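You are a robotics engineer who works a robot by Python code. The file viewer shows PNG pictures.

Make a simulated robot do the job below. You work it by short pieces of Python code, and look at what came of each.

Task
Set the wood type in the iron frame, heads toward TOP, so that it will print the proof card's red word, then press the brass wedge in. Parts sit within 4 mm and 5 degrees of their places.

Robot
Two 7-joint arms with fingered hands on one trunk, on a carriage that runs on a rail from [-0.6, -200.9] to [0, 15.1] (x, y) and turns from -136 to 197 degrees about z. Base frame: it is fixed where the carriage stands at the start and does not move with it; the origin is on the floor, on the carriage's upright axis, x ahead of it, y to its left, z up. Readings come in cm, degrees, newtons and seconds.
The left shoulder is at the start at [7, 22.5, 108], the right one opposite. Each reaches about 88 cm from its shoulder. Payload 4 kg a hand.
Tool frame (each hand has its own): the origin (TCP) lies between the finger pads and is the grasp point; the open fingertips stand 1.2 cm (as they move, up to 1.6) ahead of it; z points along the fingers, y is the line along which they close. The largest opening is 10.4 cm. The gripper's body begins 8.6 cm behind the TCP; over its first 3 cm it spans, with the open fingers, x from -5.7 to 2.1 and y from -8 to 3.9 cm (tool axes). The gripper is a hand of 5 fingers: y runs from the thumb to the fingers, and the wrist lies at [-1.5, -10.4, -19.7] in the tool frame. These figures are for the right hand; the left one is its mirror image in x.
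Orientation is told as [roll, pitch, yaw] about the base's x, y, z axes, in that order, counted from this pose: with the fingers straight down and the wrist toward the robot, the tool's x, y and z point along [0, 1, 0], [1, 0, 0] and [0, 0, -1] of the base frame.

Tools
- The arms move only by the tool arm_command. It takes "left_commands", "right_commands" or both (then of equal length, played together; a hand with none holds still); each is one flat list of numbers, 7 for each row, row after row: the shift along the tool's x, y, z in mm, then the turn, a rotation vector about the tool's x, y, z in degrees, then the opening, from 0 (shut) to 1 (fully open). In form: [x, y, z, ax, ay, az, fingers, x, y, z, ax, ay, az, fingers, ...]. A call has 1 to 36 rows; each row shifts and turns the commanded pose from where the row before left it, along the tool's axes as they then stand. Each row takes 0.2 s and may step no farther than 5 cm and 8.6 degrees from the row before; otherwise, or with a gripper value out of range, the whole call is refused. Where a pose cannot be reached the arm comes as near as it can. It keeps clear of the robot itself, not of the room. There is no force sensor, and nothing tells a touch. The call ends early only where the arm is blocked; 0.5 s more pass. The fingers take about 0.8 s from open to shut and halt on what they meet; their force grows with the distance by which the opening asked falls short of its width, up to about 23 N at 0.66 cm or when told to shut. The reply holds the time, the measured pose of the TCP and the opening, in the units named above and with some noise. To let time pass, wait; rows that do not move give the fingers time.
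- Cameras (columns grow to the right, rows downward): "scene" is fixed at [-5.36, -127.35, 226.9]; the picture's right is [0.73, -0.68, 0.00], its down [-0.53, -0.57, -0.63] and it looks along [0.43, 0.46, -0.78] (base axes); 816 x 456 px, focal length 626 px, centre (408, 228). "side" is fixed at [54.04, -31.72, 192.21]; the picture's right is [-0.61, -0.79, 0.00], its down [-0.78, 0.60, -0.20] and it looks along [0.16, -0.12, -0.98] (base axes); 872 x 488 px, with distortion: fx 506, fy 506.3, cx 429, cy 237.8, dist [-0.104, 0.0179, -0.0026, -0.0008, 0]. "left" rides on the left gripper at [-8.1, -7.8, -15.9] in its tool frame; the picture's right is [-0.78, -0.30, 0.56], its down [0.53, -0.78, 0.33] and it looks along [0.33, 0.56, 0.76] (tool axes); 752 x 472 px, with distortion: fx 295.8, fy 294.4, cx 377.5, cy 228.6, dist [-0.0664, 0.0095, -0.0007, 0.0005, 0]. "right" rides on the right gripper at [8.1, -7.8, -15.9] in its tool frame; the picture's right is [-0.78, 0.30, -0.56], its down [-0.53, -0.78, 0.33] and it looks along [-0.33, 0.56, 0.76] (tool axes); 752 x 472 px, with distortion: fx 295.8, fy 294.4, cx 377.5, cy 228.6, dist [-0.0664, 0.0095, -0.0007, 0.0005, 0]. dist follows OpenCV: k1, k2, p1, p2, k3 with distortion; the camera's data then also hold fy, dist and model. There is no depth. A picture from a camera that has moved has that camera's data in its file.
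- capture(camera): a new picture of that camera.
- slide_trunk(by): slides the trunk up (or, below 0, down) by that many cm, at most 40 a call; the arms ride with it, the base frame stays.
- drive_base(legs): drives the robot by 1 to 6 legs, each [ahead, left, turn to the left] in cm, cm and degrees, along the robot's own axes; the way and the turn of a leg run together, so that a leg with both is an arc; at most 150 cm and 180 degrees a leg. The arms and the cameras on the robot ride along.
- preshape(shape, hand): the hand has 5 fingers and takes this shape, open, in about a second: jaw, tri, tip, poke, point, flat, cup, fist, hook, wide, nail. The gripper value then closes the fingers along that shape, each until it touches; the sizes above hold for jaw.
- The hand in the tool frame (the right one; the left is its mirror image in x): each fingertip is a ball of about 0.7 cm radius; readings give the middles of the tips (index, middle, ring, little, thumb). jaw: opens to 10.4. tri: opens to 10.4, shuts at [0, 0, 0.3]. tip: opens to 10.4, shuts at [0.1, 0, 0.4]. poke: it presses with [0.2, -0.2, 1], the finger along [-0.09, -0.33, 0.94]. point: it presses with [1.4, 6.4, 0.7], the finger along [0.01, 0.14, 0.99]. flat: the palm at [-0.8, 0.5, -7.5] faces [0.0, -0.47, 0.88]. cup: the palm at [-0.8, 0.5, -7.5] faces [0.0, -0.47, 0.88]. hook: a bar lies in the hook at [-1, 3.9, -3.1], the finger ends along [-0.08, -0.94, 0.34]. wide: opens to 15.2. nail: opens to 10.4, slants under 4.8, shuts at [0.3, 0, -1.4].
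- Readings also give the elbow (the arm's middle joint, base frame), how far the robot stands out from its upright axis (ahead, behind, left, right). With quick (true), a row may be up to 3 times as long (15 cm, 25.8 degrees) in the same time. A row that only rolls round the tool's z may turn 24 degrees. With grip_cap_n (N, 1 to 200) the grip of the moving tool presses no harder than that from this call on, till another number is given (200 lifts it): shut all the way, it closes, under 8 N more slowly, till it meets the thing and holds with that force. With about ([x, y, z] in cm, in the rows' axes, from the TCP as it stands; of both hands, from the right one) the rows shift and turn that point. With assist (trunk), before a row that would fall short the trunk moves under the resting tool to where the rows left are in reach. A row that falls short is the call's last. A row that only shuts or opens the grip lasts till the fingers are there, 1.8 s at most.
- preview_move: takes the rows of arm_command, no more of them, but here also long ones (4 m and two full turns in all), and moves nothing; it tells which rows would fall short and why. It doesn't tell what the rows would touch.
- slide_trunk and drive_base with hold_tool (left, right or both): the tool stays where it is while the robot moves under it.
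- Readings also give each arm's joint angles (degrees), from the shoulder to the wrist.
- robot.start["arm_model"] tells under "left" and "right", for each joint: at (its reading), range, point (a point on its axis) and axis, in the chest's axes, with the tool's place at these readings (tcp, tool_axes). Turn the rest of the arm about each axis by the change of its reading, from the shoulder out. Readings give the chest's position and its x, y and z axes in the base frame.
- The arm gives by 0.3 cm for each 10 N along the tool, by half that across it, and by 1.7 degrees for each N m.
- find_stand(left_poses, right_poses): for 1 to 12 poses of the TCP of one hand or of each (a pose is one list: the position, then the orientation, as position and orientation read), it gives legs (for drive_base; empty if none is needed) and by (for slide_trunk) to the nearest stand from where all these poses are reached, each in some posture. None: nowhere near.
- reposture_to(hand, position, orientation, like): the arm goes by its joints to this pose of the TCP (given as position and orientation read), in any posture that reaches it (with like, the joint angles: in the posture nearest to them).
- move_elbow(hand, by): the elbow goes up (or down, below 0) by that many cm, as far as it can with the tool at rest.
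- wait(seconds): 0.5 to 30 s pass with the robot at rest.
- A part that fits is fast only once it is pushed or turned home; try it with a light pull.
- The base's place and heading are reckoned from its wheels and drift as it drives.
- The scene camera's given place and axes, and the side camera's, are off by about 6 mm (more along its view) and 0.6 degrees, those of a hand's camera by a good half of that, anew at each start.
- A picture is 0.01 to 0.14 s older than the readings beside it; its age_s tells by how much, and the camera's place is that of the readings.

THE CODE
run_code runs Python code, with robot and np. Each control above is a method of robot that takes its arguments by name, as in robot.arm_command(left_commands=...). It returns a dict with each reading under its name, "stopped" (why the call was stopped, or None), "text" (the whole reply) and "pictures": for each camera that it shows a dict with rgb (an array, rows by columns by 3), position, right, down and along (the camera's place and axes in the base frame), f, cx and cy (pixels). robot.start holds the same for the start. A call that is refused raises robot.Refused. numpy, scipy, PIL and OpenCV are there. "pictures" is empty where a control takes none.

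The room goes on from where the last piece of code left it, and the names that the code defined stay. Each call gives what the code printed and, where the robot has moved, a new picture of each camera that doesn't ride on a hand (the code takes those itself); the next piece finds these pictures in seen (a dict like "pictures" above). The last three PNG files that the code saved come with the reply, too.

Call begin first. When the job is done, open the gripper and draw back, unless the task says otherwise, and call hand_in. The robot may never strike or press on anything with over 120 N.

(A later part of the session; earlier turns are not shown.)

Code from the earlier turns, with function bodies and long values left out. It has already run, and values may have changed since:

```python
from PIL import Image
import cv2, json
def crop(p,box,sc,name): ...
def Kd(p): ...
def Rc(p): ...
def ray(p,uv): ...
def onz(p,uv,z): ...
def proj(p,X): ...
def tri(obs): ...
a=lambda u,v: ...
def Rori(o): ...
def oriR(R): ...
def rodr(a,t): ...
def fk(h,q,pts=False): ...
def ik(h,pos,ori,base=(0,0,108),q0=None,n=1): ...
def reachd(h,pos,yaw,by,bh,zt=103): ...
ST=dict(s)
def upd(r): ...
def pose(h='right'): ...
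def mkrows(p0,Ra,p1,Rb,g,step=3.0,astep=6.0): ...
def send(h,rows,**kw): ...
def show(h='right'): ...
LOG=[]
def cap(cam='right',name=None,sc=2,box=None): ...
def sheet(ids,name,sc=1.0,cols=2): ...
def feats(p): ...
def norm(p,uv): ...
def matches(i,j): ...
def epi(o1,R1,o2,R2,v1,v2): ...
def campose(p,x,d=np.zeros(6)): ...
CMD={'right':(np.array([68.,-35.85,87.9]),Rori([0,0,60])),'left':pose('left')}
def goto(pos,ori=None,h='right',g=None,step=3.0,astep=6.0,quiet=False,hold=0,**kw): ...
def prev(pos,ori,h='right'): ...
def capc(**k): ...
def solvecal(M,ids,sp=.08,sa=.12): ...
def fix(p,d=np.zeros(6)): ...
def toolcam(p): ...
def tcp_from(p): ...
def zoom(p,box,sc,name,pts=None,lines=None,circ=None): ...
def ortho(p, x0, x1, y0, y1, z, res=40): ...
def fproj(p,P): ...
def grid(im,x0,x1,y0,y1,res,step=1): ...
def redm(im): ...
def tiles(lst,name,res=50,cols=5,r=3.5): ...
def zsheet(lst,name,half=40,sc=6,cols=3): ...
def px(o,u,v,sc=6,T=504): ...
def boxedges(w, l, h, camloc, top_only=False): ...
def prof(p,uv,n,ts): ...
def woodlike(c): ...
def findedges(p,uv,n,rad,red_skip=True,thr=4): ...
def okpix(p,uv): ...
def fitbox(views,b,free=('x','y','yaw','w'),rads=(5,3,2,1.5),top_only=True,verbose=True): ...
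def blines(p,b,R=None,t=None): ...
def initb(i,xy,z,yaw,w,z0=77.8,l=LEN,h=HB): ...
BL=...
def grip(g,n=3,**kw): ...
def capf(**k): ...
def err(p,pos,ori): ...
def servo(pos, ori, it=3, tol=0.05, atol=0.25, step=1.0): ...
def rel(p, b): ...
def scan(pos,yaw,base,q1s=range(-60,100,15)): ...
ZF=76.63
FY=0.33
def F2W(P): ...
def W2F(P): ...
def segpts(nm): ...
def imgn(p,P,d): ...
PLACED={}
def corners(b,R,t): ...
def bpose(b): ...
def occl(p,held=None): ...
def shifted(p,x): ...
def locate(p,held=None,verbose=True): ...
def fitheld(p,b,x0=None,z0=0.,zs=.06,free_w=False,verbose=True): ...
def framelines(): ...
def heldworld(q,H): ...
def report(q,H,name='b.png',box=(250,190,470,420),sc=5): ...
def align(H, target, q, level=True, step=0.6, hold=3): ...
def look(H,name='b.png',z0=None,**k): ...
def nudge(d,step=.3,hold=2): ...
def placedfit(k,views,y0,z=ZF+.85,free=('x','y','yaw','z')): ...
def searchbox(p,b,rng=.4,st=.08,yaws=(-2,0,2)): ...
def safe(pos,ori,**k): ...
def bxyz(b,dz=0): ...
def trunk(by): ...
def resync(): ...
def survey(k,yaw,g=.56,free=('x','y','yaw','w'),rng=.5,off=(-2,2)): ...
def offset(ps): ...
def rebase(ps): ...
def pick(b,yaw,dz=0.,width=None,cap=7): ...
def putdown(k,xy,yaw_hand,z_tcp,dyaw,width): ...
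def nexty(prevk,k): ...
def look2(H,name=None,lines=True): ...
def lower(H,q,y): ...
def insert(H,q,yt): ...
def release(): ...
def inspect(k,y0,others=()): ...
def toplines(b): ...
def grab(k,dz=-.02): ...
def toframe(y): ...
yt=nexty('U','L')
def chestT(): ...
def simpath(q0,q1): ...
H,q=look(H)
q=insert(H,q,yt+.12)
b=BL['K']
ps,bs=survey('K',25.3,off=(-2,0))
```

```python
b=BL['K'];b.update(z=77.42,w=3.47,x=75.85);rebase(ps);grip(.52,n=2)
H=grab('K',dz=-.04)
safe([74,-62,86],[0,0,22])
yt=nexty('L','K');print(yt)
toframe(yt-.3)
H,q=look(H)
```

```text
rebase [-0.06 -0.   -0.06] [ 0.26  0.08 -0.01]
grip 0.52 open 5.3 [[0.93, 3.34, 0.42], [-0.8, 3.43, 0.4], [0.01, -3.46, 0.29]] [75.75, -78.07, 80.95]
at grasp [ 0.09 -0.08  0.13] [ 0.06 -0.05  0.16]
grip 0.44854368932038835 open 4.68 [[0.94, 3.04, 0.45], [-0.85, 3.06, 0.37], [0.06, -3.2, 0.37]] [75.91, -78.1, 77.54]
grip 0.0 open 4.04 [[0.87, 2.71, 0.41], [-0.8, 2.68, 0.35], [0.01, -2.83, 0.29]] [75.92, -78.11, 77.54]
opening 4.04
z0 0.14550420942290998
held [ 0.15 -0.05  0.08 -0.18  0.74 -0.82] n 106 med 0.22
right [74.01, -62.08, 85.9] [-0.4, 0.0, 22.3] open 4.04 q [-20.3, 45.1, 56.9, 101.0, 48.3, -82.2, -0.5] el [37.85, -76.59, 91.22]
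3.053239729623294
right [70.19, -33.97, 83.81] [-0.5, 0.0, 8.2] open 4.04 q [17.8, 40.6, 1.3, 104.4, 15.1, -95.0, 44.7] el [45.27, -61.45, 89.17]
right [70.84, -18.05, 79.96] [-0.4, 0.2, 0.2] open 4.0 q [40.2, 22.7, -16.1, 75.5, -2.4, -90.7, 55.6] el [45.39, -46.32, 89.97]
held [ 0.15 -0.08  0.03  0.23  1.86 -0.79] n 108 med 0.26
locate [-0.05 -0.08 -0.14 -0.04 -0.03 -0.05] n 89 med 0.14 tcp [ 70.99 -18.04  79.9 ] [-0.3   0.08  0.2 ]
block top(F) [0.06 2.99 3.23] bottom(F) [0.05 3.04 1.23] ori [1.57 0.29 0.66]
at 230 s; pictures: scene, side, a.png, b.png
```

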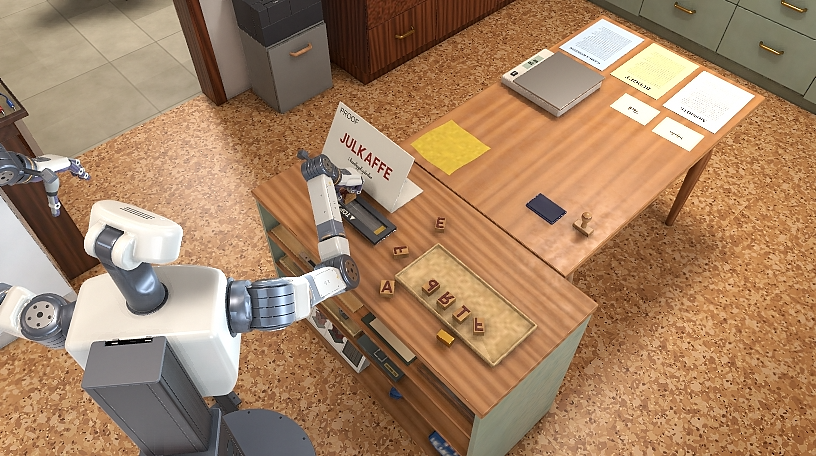

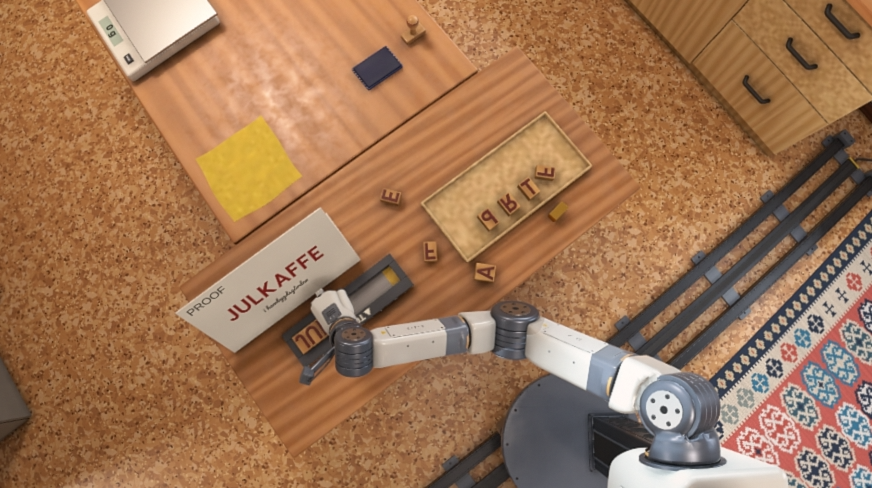

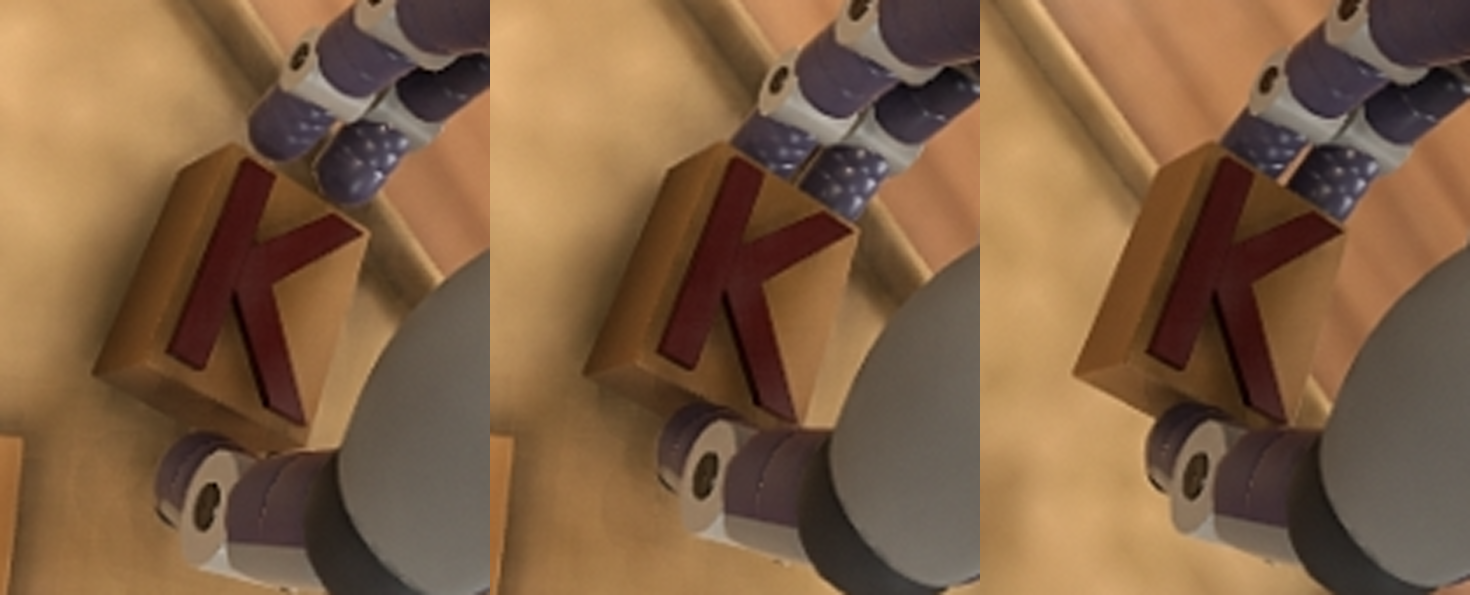

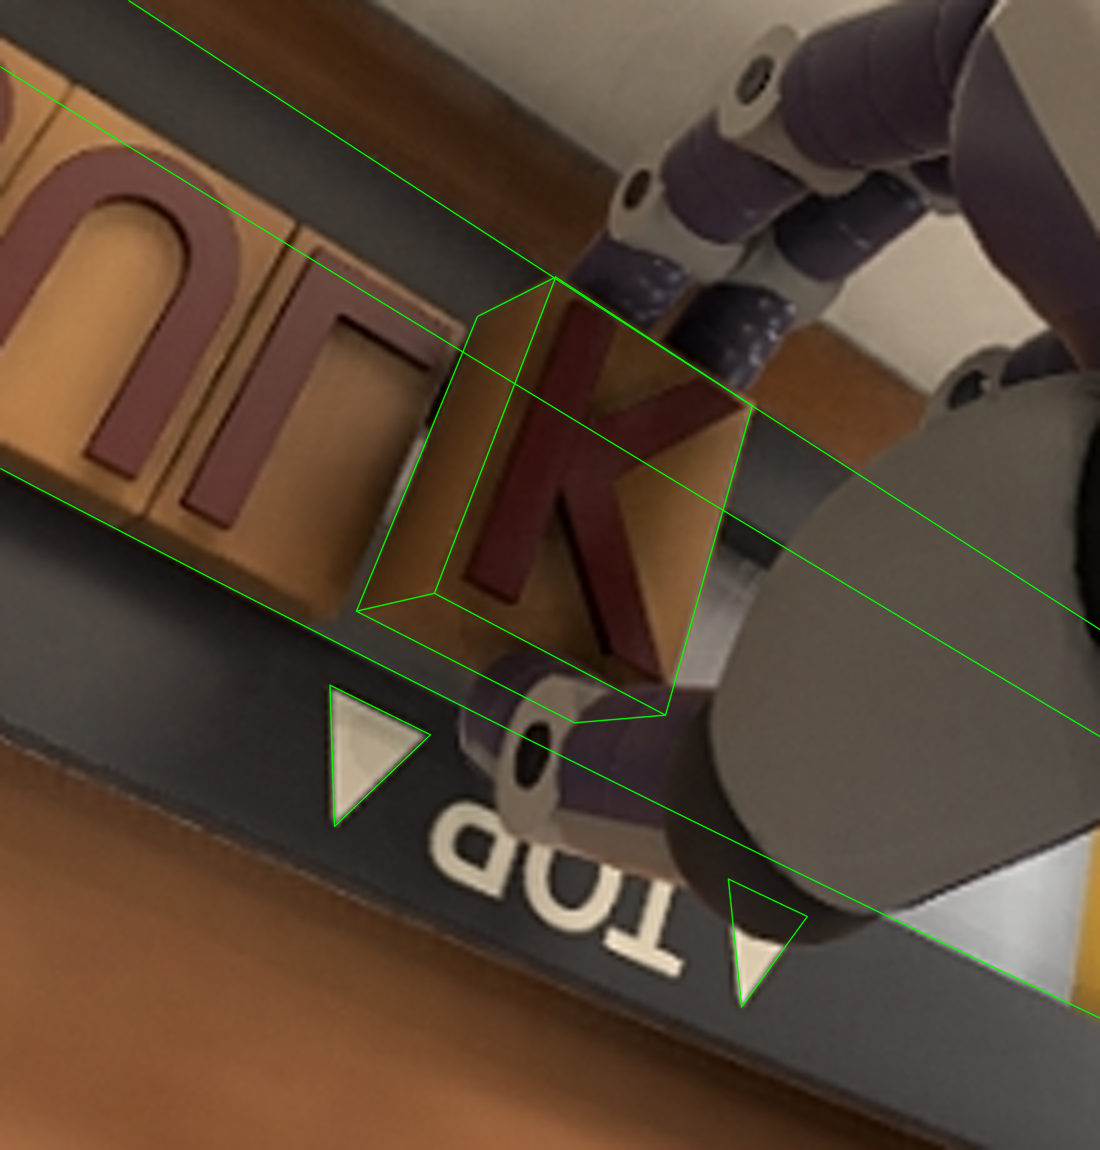

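```python
H=fitheld(q,H['b'],x0=H['x'],z0=0.02);H['z0']=.02
q=lower(H,q,yt-.28)
q=insert(H,q,yt+.08)
release()
qs=inspect('K',yt,['U','L'])
```

```text
held [ 0.17 -0.09 -0.    0.32  1.92 -0.77] n 107 med 0.24
locate [-0.08 -0.07 -0.12 -0.04 -0.03 -0.1 ] n 92 med 0.12 tcp [ 70.96 -18.36  79.88] [-1.35 -0.34 -0.3 ]
block top(F) [0.01 2.69 3.25] bottom(F) [0.01 2.71 1.25] ori [ 0.57 -0.02  0.14]
locate [ 0.07 -0.14 -0.07 -0.04 -0.06 -0.06] n 84 med 0.11 tcp [ 71.   -18.36  78.94] [-1.38 -0.3  -0.34]
block top(F) [0.05 2.69 2.31] bottom(F) [0.05 2.7  0.31] ori [0.53 0.03 0.1 ]
locate [ 0.12 -0.07  0.03 -0.09 -0.1  -0.02] n 91 med 0.15 tcp [ 70.89 -18.28  78.93] [-1.31 -0.37 -0.27]
block top(F) [-0.05  2.76  2.3 ] bottom(F) [-0.05  2.78  0.3 ] ori [ 0.6  -0.05  0.17]
block top(F) [-0.05  2.76  2.3 ] bottom(F) [-0.05  2.78  0.3 ] ori [ 0.6  -0.05  0.17]
held [ 0.17 -0.12  0.01 -1.02  2.43 -0.14] n 100 med 0.24
locate [-0.   -0.15 -0.03 -0.03 -0.05 -0.1 ] n 64 med 0.16 tcp [ 70.93 -18.29  78.01] [-1.32 -0.28 -0.31]
block top(F) [-0.01  2.76  1.37] bottom(F) [-0.02  2.78 -0.63] ori [0.59 0.04 0.13]
locate [ 0.05 -0.05  0.01  0.   -0.01  0.06] n 59 med 0.1 tcp [ 70.92 -17.98  78.04] [-1.25 -0.24 -0.27]
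block top(F) [-0.02  3.07  1.41] bottom(F) [-0.03  3.09 -0.59] ori [0.66 0.08 0.17]
grip 0.5 open 4.72 [[0.86, 3.04, 0.36], [-0.87, 2.93, 0.34], [-0.01, -2.9, 0.35]] [70.86, -17.92, 77.96]
locate [ 0.11 -0.22 -0.07 -0.02 -0.04 -0.13] n 123 med 0.11 tcp [ 68.94 -20.95  83.74] [-0.2  -0.08  0.18]
locate [-0.    0.03  0.08 -0.02  0.02  0.01] n 206 med 0.09 tcp [ 71.99 -26.8   84.67] [-0.33 -0.08 15.01]
{'x': 70.82, 'y': -17.8, 'z': 77.69, 'yaw': 0.62, 'w': 3.47, 'l': 4.42, 'h': 2.0} n 123 med 0.14
K in frame [-0.03  3.08  1.06] 0.29
U [-0.02  9.24  0.86] 0.21
L [-0.04  6.24  0.95] 0.22
at 241 s; pictures: scene, side, a.png, c.png, b.png
```

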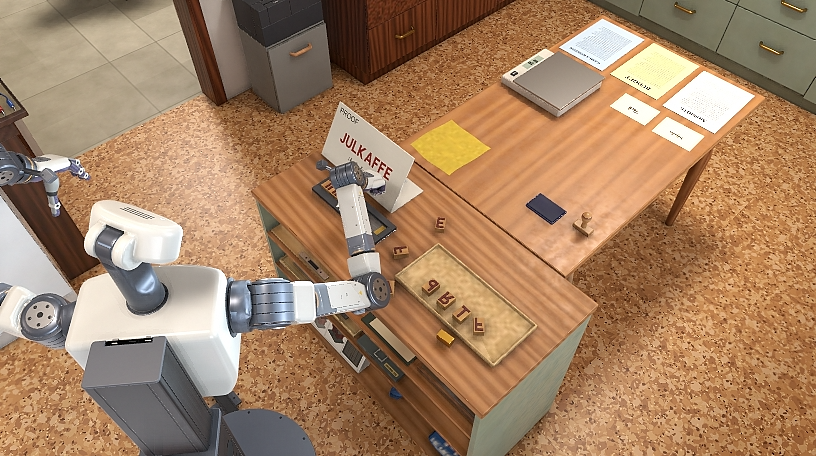

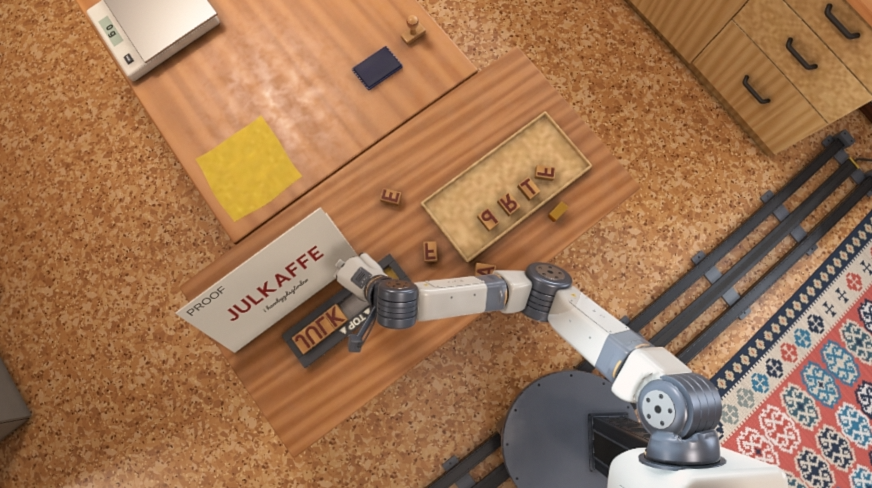

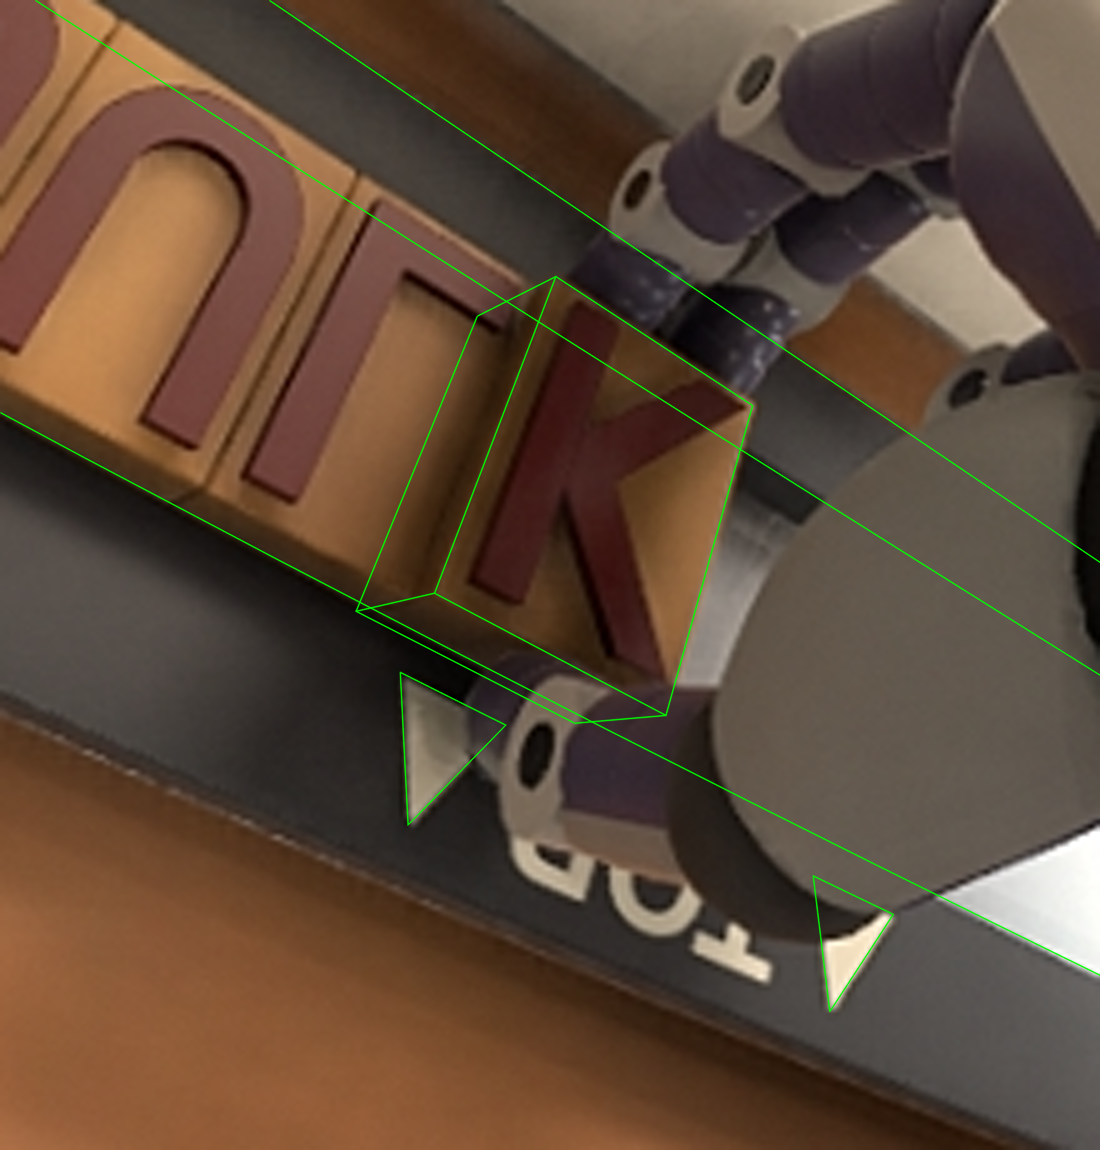

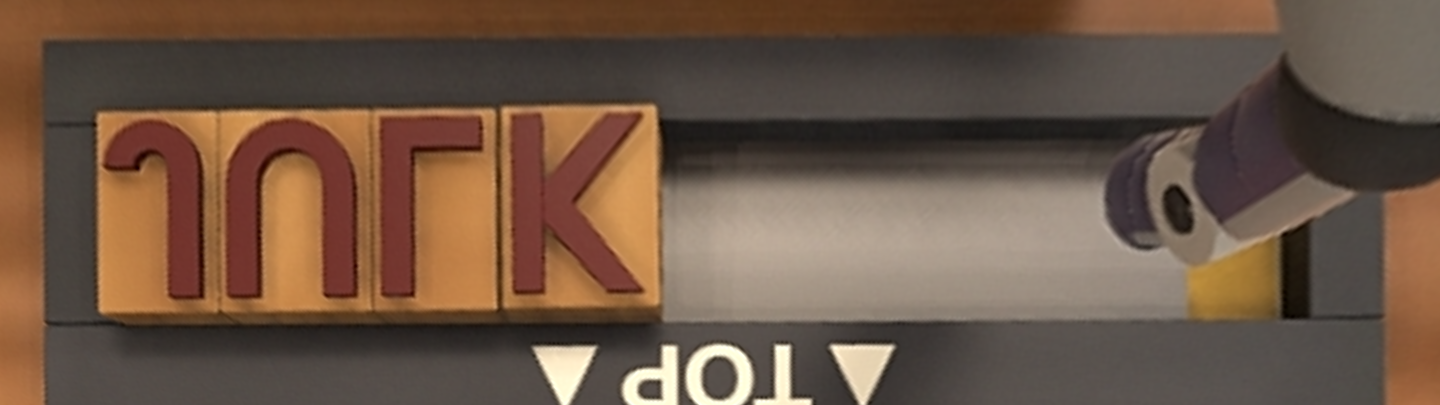

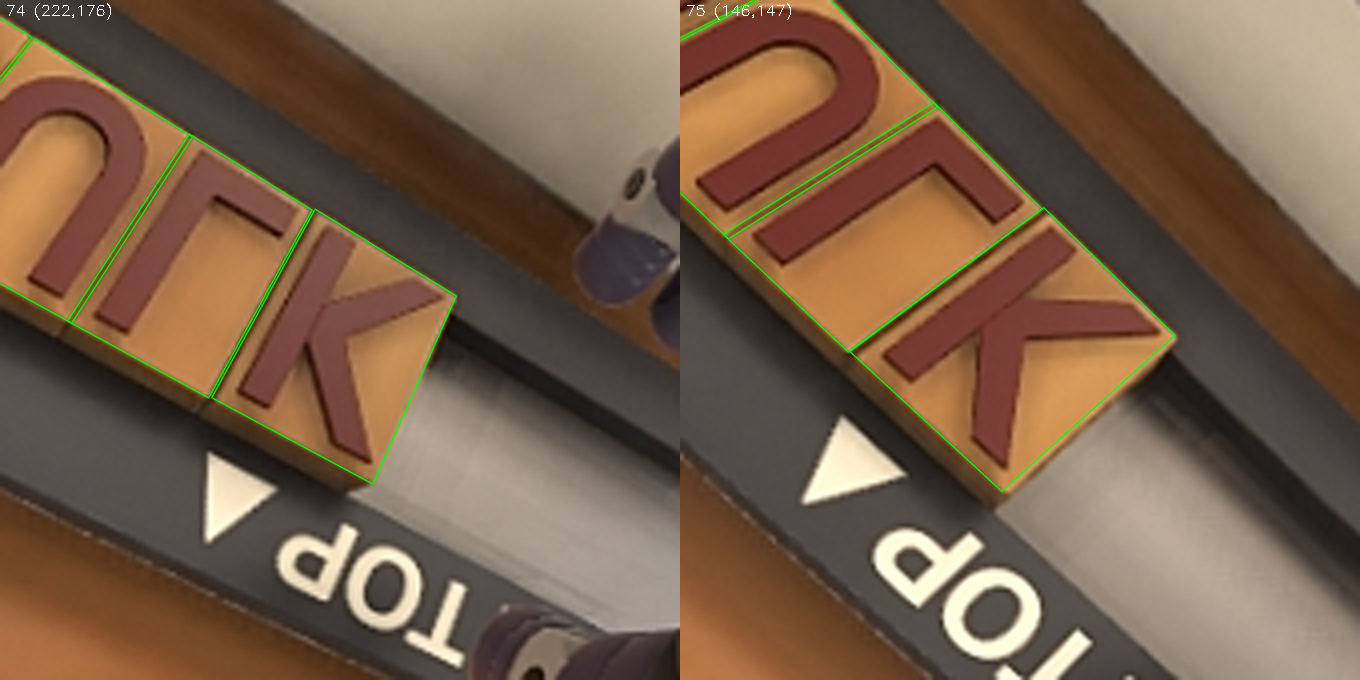

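```python
safe([64,-24,84],[0,-12,0])
safe([61,-22,81.5],[0,-30,0],hold=3)
p=capf();q=locate(p)
def front(q,name,xf=-2.22,y0=-14.5,y1=15,z0=-1.8,z1=2.5,res=50):
    ys=y1-(np.arange(int((y1-y0)*res))+.5)/res;zs=z1-(np.arange(int((z1-z0)*res))+.5)/res
    Z,Y=np.meshgrid(zs,ys,indexing='ij');P=F2W(np.c_[np.full(Z.size,xf),Y.ravel(),Z.ravel()])
    uv=fproj(q,P).astype(np.float32).reshape(*Z.shape,2);im=cv2.remap(q['rgb'],uv[...,0],uv[...,1],cv2.INTER_CUBIC)
    for z in(0,.8):
        v=int(round((z1-z)*res-.5));im[v,::8]=(0,255,0)
    if name:Image.fromarray(im).save(name)
    return im
front(q,'b.png');crop(q,(0,0,752,472),2,'a.png')
```

```text
right [64.14, -24.03, 83.67] [0.0, -12.2, -0.1] open 5.15 q [25.2, 27.9, -17.6, 106.1, -11.6, -101.0, 60.8] el [43.13, -53.56, 86.25]
right [61.15, -21.91, 81.25] [-0.3, -30.1, -0.1] open 5.15 q [20.8, 26.2, -31.3, 105.7, -33.5, -96.8, 72.7] el [40.74, -54.37, 84.73]
locate [-0.01  0.04  0.   -0.05  0.03  0.07] n 110 med 0.16 tcp [ 61.1  -22.    81.24] [ -0.46 -29.93   0.2 ]
at 243 s; pictures: scene, side, b.png, a.png
```

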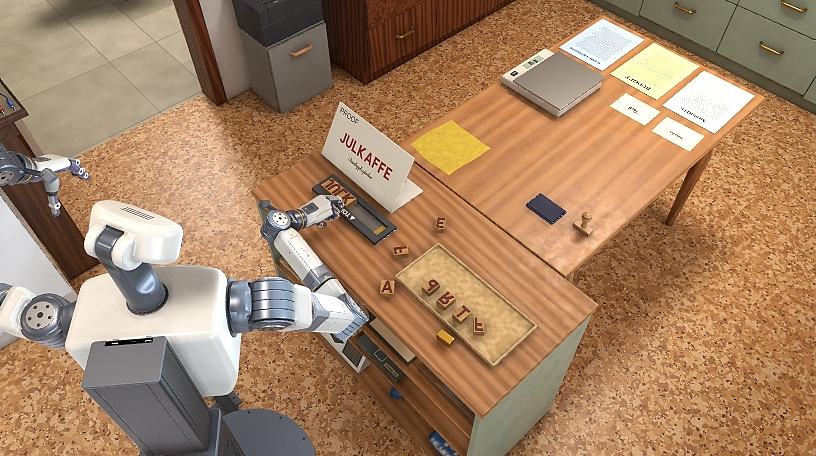

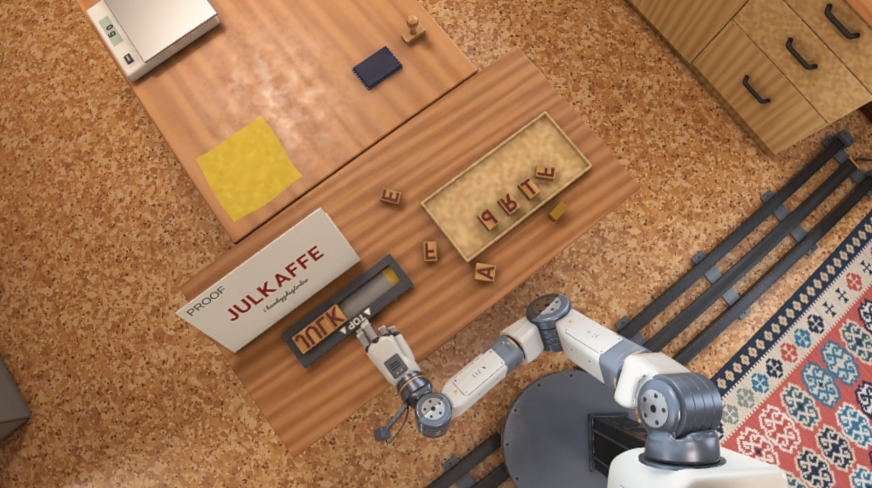

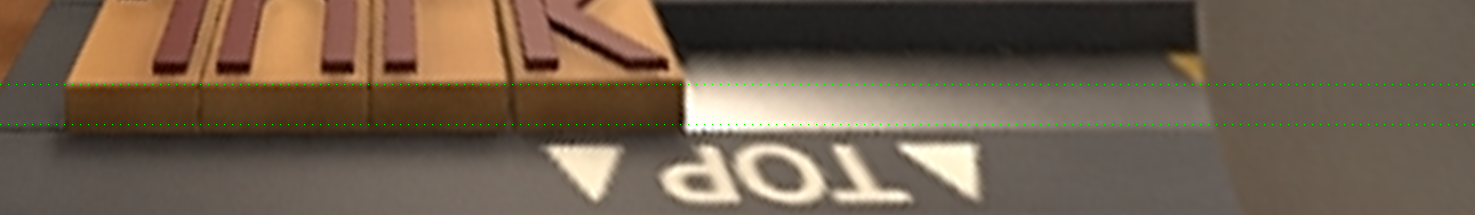

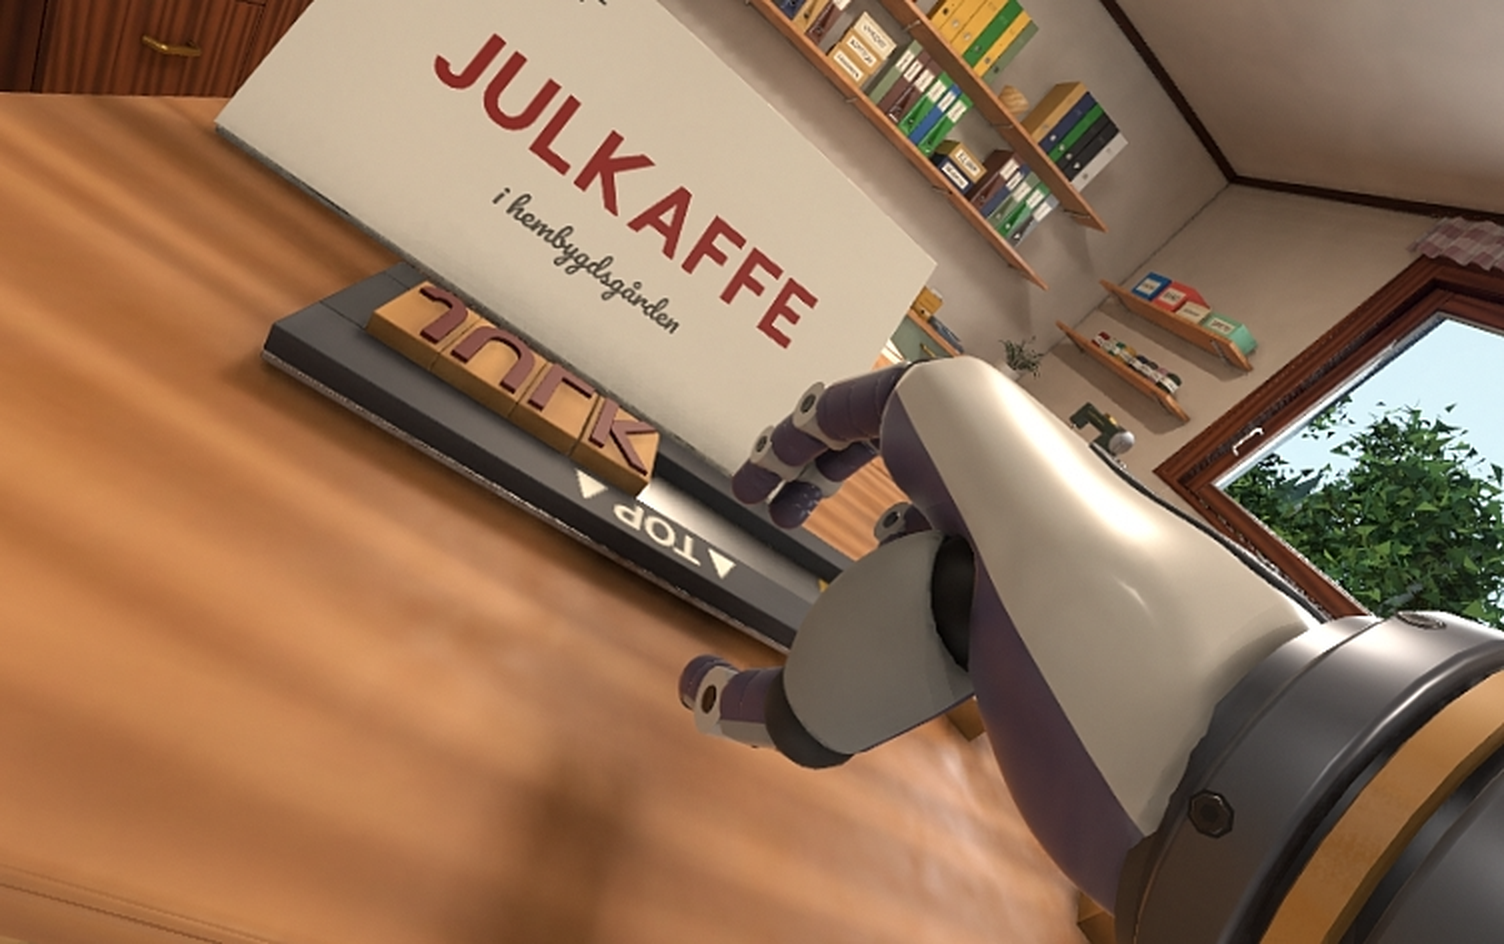

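```python
for k in PLACED: PLACED[k]['z']=ZF+.82
for k in ['J','U','L','K']:
    PLACED[k]=fitbox(qs,PLACED[k],free=('x','y','yaw'),rads=(3,2,1.5),verbose=False);print(k,W2F(bxyz(PLACED[k])))
def inspect(k,y0,others=()):
    c=CMD['right'][0]
    safe([69,c[1]-3,84],[0,0,0],hold=2,quiet=True);p=capf()
    safe([72,c[1]-9,85],[0,0,15],hold=2,quiet=True);p2=capf()
    qs,b=placedfit(k,[p,p2],y0,z=ZF+.82,free=('x','y','yaw'))
    for o in others:
        PLACED[o]=fitbox(qs,PLACED[o],free=('x','y','yaw'),rads=(3,2,1.5),verbose=False);print(o,W2F(bxyz(PLACED[o])),round(PLACED[o]['yaw']-FY,2))
    im=ortho(qs[1],66.5,75.5,-37,-5,ZF+.82,45);Image.fromarray(im).save('c.png')
    return qs
def insert(H,q,yt,zt=1.44):
    nudge([0,0,ZF+zt+.05-q['t'][2]]);q=look2(H)
    R,t,bot=heldworld(q,H);e=W2F(bot)
    if q['t'][2]>ZF+zt+.25: raise RuntimeError('did not enter')
    nudge([-e[0]*.5,yt-e[1],min(0,(ZF+zt)-q['t'][2])],step=.15);q=look2(H,'a.png');return q
def release():
    grip(.53,n=3);nudge([0,0,3],step=.8,hold=1)
safe([64,-28,86],[0,-5,0])
safe([62,-48,86],[0,0,-20])
b=BL['A'];b.update(l=4.42,z=76.87,w=3.76)
print(prev(bxyz(b,7),[0,0,-46]),'|',prev(bxyz(b,-.4),[0,0,-46]))
```

```text
J [-0.02 12.36  0.82]
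U [-0.01  9.25  0.82]
L [0.   6.25 0.82]
K [0.05 3.1  0.82]
right [63.96, -28.13, 85.95] [-0.1, -5.1, 0.1] open 5.15 q [24.5, 31.5, -10.2, 111.0, -1.4, -107.7, 56.0] el [44.15, -55.18, 87.24]
right [62.31, -47.87, 85.63] [0.0, -0.2, -20.1] open 5.15 q [-6.6, 45.3, 18.9, 128.1, 14.3, -115.1, 70.0] el [41.1, -71.41, 89.5]
every row is in reach | every row is in reach
at 247 s; pictures: scene, side
```

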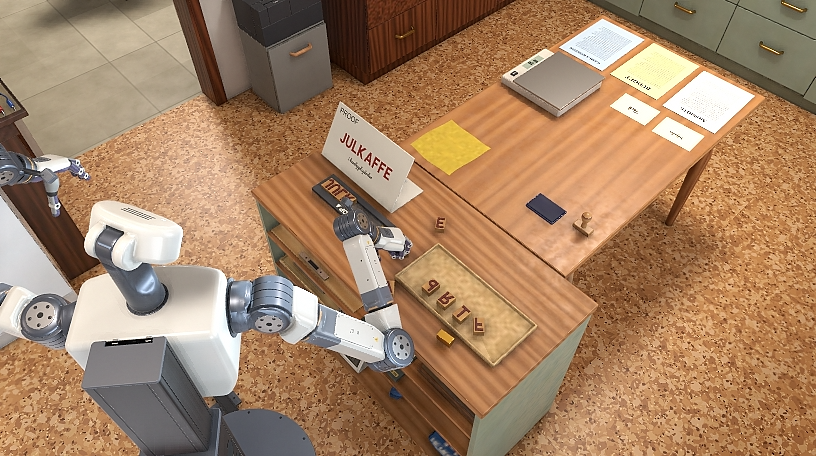

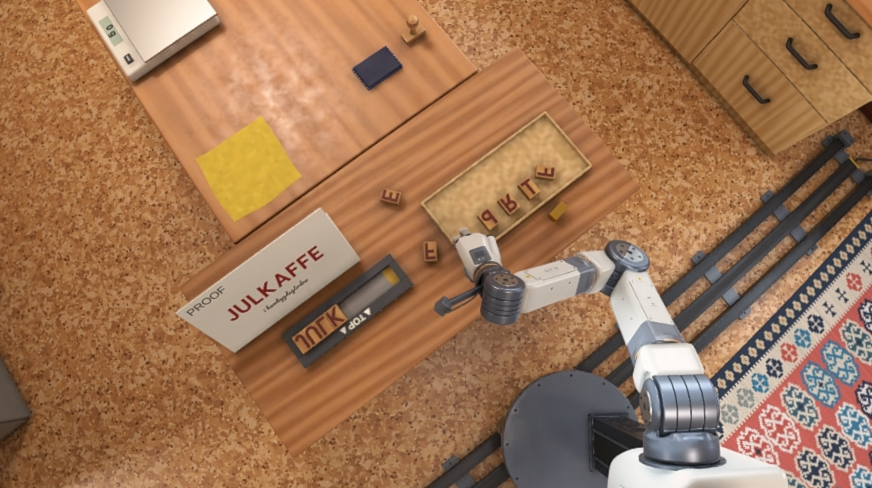

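```python
trunk(7);show()
safe([60,-50,85],[0,0,-46],g=.5)
ps,bs=survey('A',-46,g=.5,off=(-2,1),free=('x','y','yaw'))
```

```text
resync diff [ 0.29  0.1  -0.41]
chest [-0.05, -47.67, 120.06]
right [62.29, -47.9, 85.59] [-0.1, -0.2, -20.1] open 5.15 q [-12.7, 41.0, 14.9, 123.3, 8.2, -104.1, 72.9] el [37.95, -72.57, 94.8]
right [60.3, -49.69, 84.65] [-0.2, -0.5, -46.3] open 5.15 q [-10.0, 59.1, -1.7, 120.9, 24.5, -115.3, 117.0] el [44.37, -74.09, 102.52]
right [57.93, -52.88, 83.63] [-0.2, -0.4, -46.1] open 5.15 q [-24.7, 66.3, 3.6, 125.7, 29.8, -108.8, 126.0] el [44.34, -77.94, 106.78]
right [58.63, -50.88, 80.07] [-0.3, -0.4, -46.1] open 5.15 q [-14.1, 61.7, -8.2, 119.5, 24.6, -108.0, 124.8] el [44.35, -75.66, 103.94]
{'x': 58.32, 'y': -50.98, 'z': 76.87, 'yaw': -136.34, 'w': 3.76, 'l': 4.42, 'h': 2.0} n 122 med 0.22
{'x': 58.31, 'y': -51.09, 'z': 76.87, 'yaw': -136.33, 'w': 3.76, 'l': 4.42, 'h': 2.0} n 112 med 0.26
at 252 s; pictures: scene, side, b.png
```

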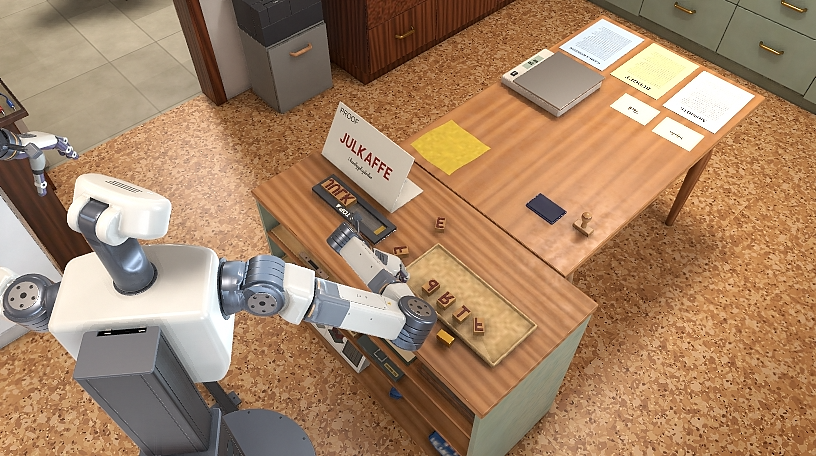

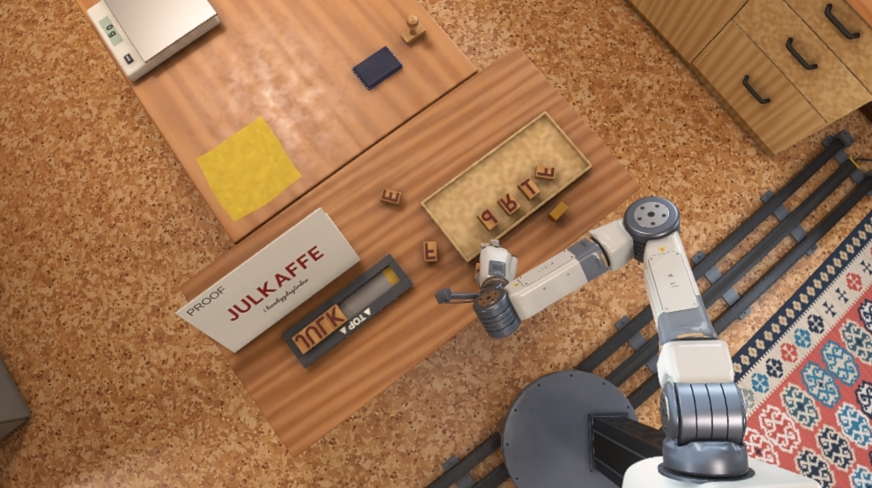

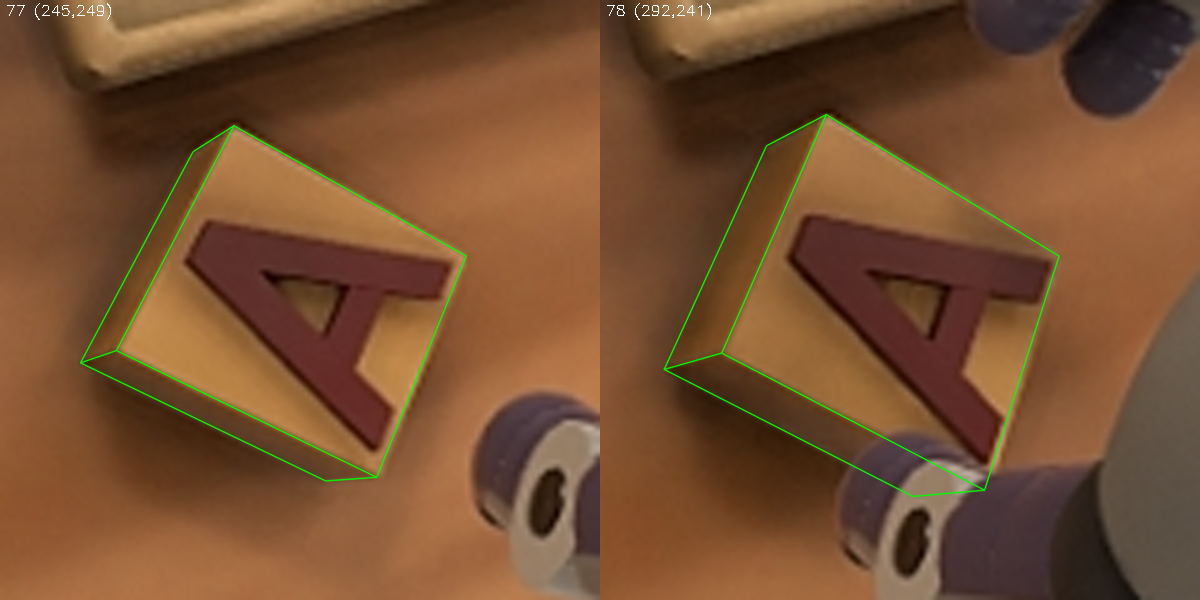

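```python
b=BL['A'];rebase(ps)
pa,pb,pc=pick(b,-46.3,dz=-.3,width=b['w'])
zA=(pa['t'][2]+pa['tcp'][0][2])/2-76.87;print(zA)
safe([68,-54,85],[0,0,-20]);
```

```text
rebase [ 0.45  0.25 -0.31] [-0.49 -0.04 -0.14]
at grasp [-0.07 -0.01 -0.18] [-0.14 -0.16 -0.26]
grip 0.3844660194174757 open 4.04 [[0.83, 2.75, 0.41], [-0.86, 2.74, 0.42], [0.0, -2.84, 0.3]] [58.17, -51.19, 76.62]
grip 0.0 open 3.31 [[0.79, 2.38, 0.36], [-0.85, 2.38, 0.41], [0.02, -2.56, 0.25]] [58.18, -51.19, 76.62]
opening 3.31
-0.21855203923810507
right [67.98, -54.23, 84.96] [0.3, 0.2, -19.7] open 3.31 q [-42.8, 68.6, 27.0, 114.4, 31.0, -80.0, 92.6] el [43.55, -80.48, 110.4]
at 261 s; pictures: scene, side, a.png
```

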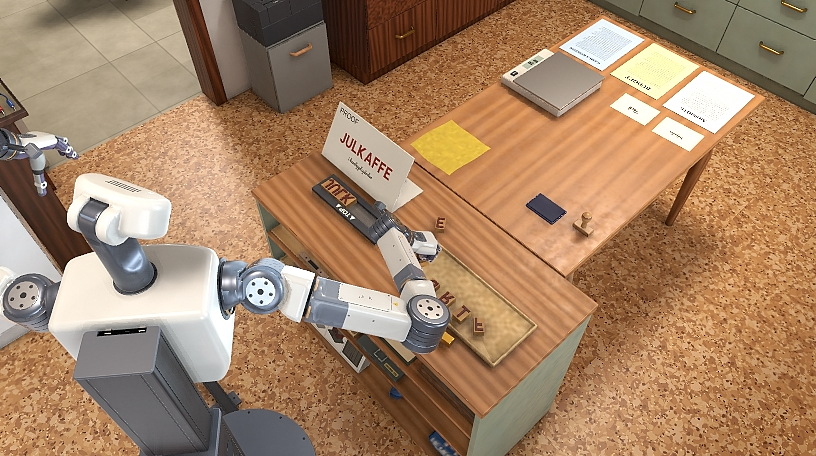

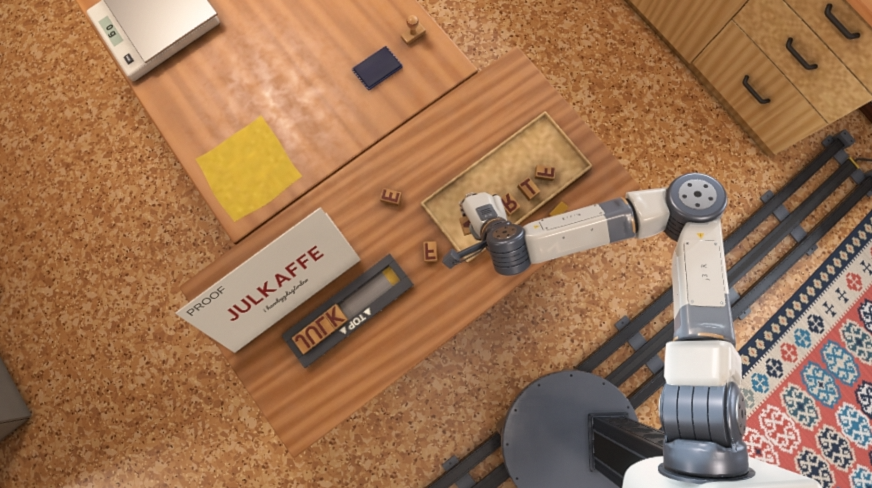

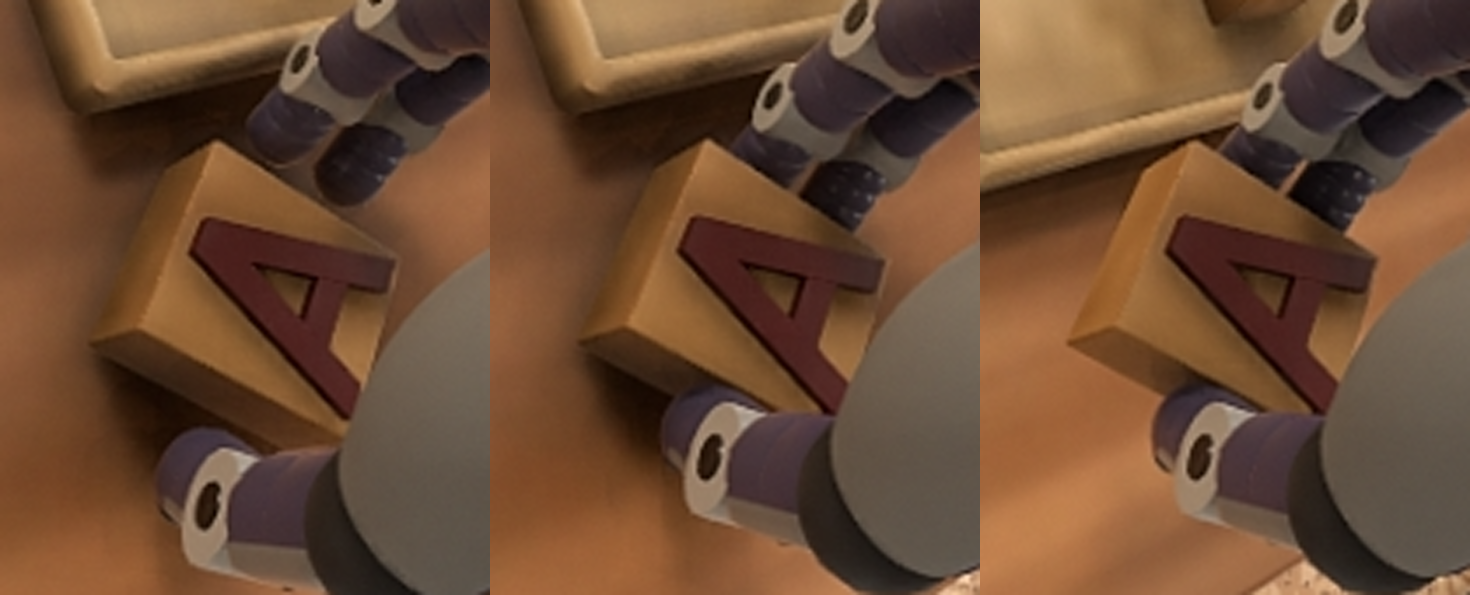

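```python
upd(robot.move_elbow(hand='right',by=-14));show()
safe([74,-56,85],[0,0,20]);trunk(-5);show()
putdown('A',(75,-56),65,77.42+zA,-90,3.76);BL['A']['z']=77.42
safe([75,-56,85],[0,0,20],g=.56)
ps,bs=survey('A',-25,g=.56,off=(-2,0),rng=.6)
```

```text
right [67.98, -54.17, 85.02] [0.2, 0.1, -19.8] open 3.27 q [-19.4, 42.7, 27.8, 114.8, 14.4, -92.4, 64.8] el [36.72, -75.26, 96.4]
right [73.88, -56.17, 84.98] [0.6, -0.2, 20.0] open 3.25 q [-29.6, 50.7, 39.2, 99.7, 46.0, -62.2, 19.5] el [38.07, -79.26, 101.25]
resync diff [-0.15 -0.23 -0.02]
chest [-0.17, -47.68, 114.89]
right [73.85, -56.23, 84.98] [0.4, 0.2, 20.2] open 3.25 q [-31.3, 53.9, 45.1, 103.0, 49.7, -68.5, 20.0] el [39.19, -79.92, 98.33]
right [74.73, -56.13, 82.98] [0.1, -0.6, 65.1] open 3.22 q [-28.0, 60.2, 41.6, 82.2, 87.4, -66.9, -42.9] el [42.15, -79.13, 100.48]
offset [-0.17 -0.16  0.03]
right [74.96, -55.94, 77.08] [0.1, -0.6, 65.0] open 3.22 q [-23.1, 57.4, 33.3, 77.1, 86.6, -61.8, -47.9] el [41.85, -77.78, 98.36]
grip 0.49126213592233003 open 5.11 [[0.77, 3.23, 0.4], [-0.78, 3.36, 0.42], [-0.07, -3.48, 0.34]] [74.96, -56.0, 77.09]
right [75.0, -56.17, 85.0] [0.5, -0.1, 20.2] open 5.74 q [-32.3, 56.3, 44.3, 100.7, 51.0, -65.9, 20.8] el [40.01, -79.91, 99.4]
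right [73.96, -58.06, 84.47] [0.4, 0.1, -24.9] open 5.74 q [-22.0, 56.0, 32.7, 105.4, 25.8, -90.9, 68.9] el [41.63, -77.54, 97.6]
right [74.84, -56.18, 80.88] [0.3, 0.0, -24.9] open 5.74 q [-17.0, 56.4, 23.3, 100.6, 23.7, -87.0, 72.4] el [42.57, -75.98, 97.47]
{'x': 74.69, 'y': -56.02, 'z': 77.42, 'yaw': -25.55, 'w': 3.77, 'l': 4.42, 'h': 2.0} n 122 med 0.19
{'x': 74.72, 'y': -56.01, 'z': 77.42, 'yaw': -24.98, 'w': 3.8, 'l': 4.42, 'h': 2.0} n 113 med 0.16
at 279 s; pictures: scene, side, b.png
```

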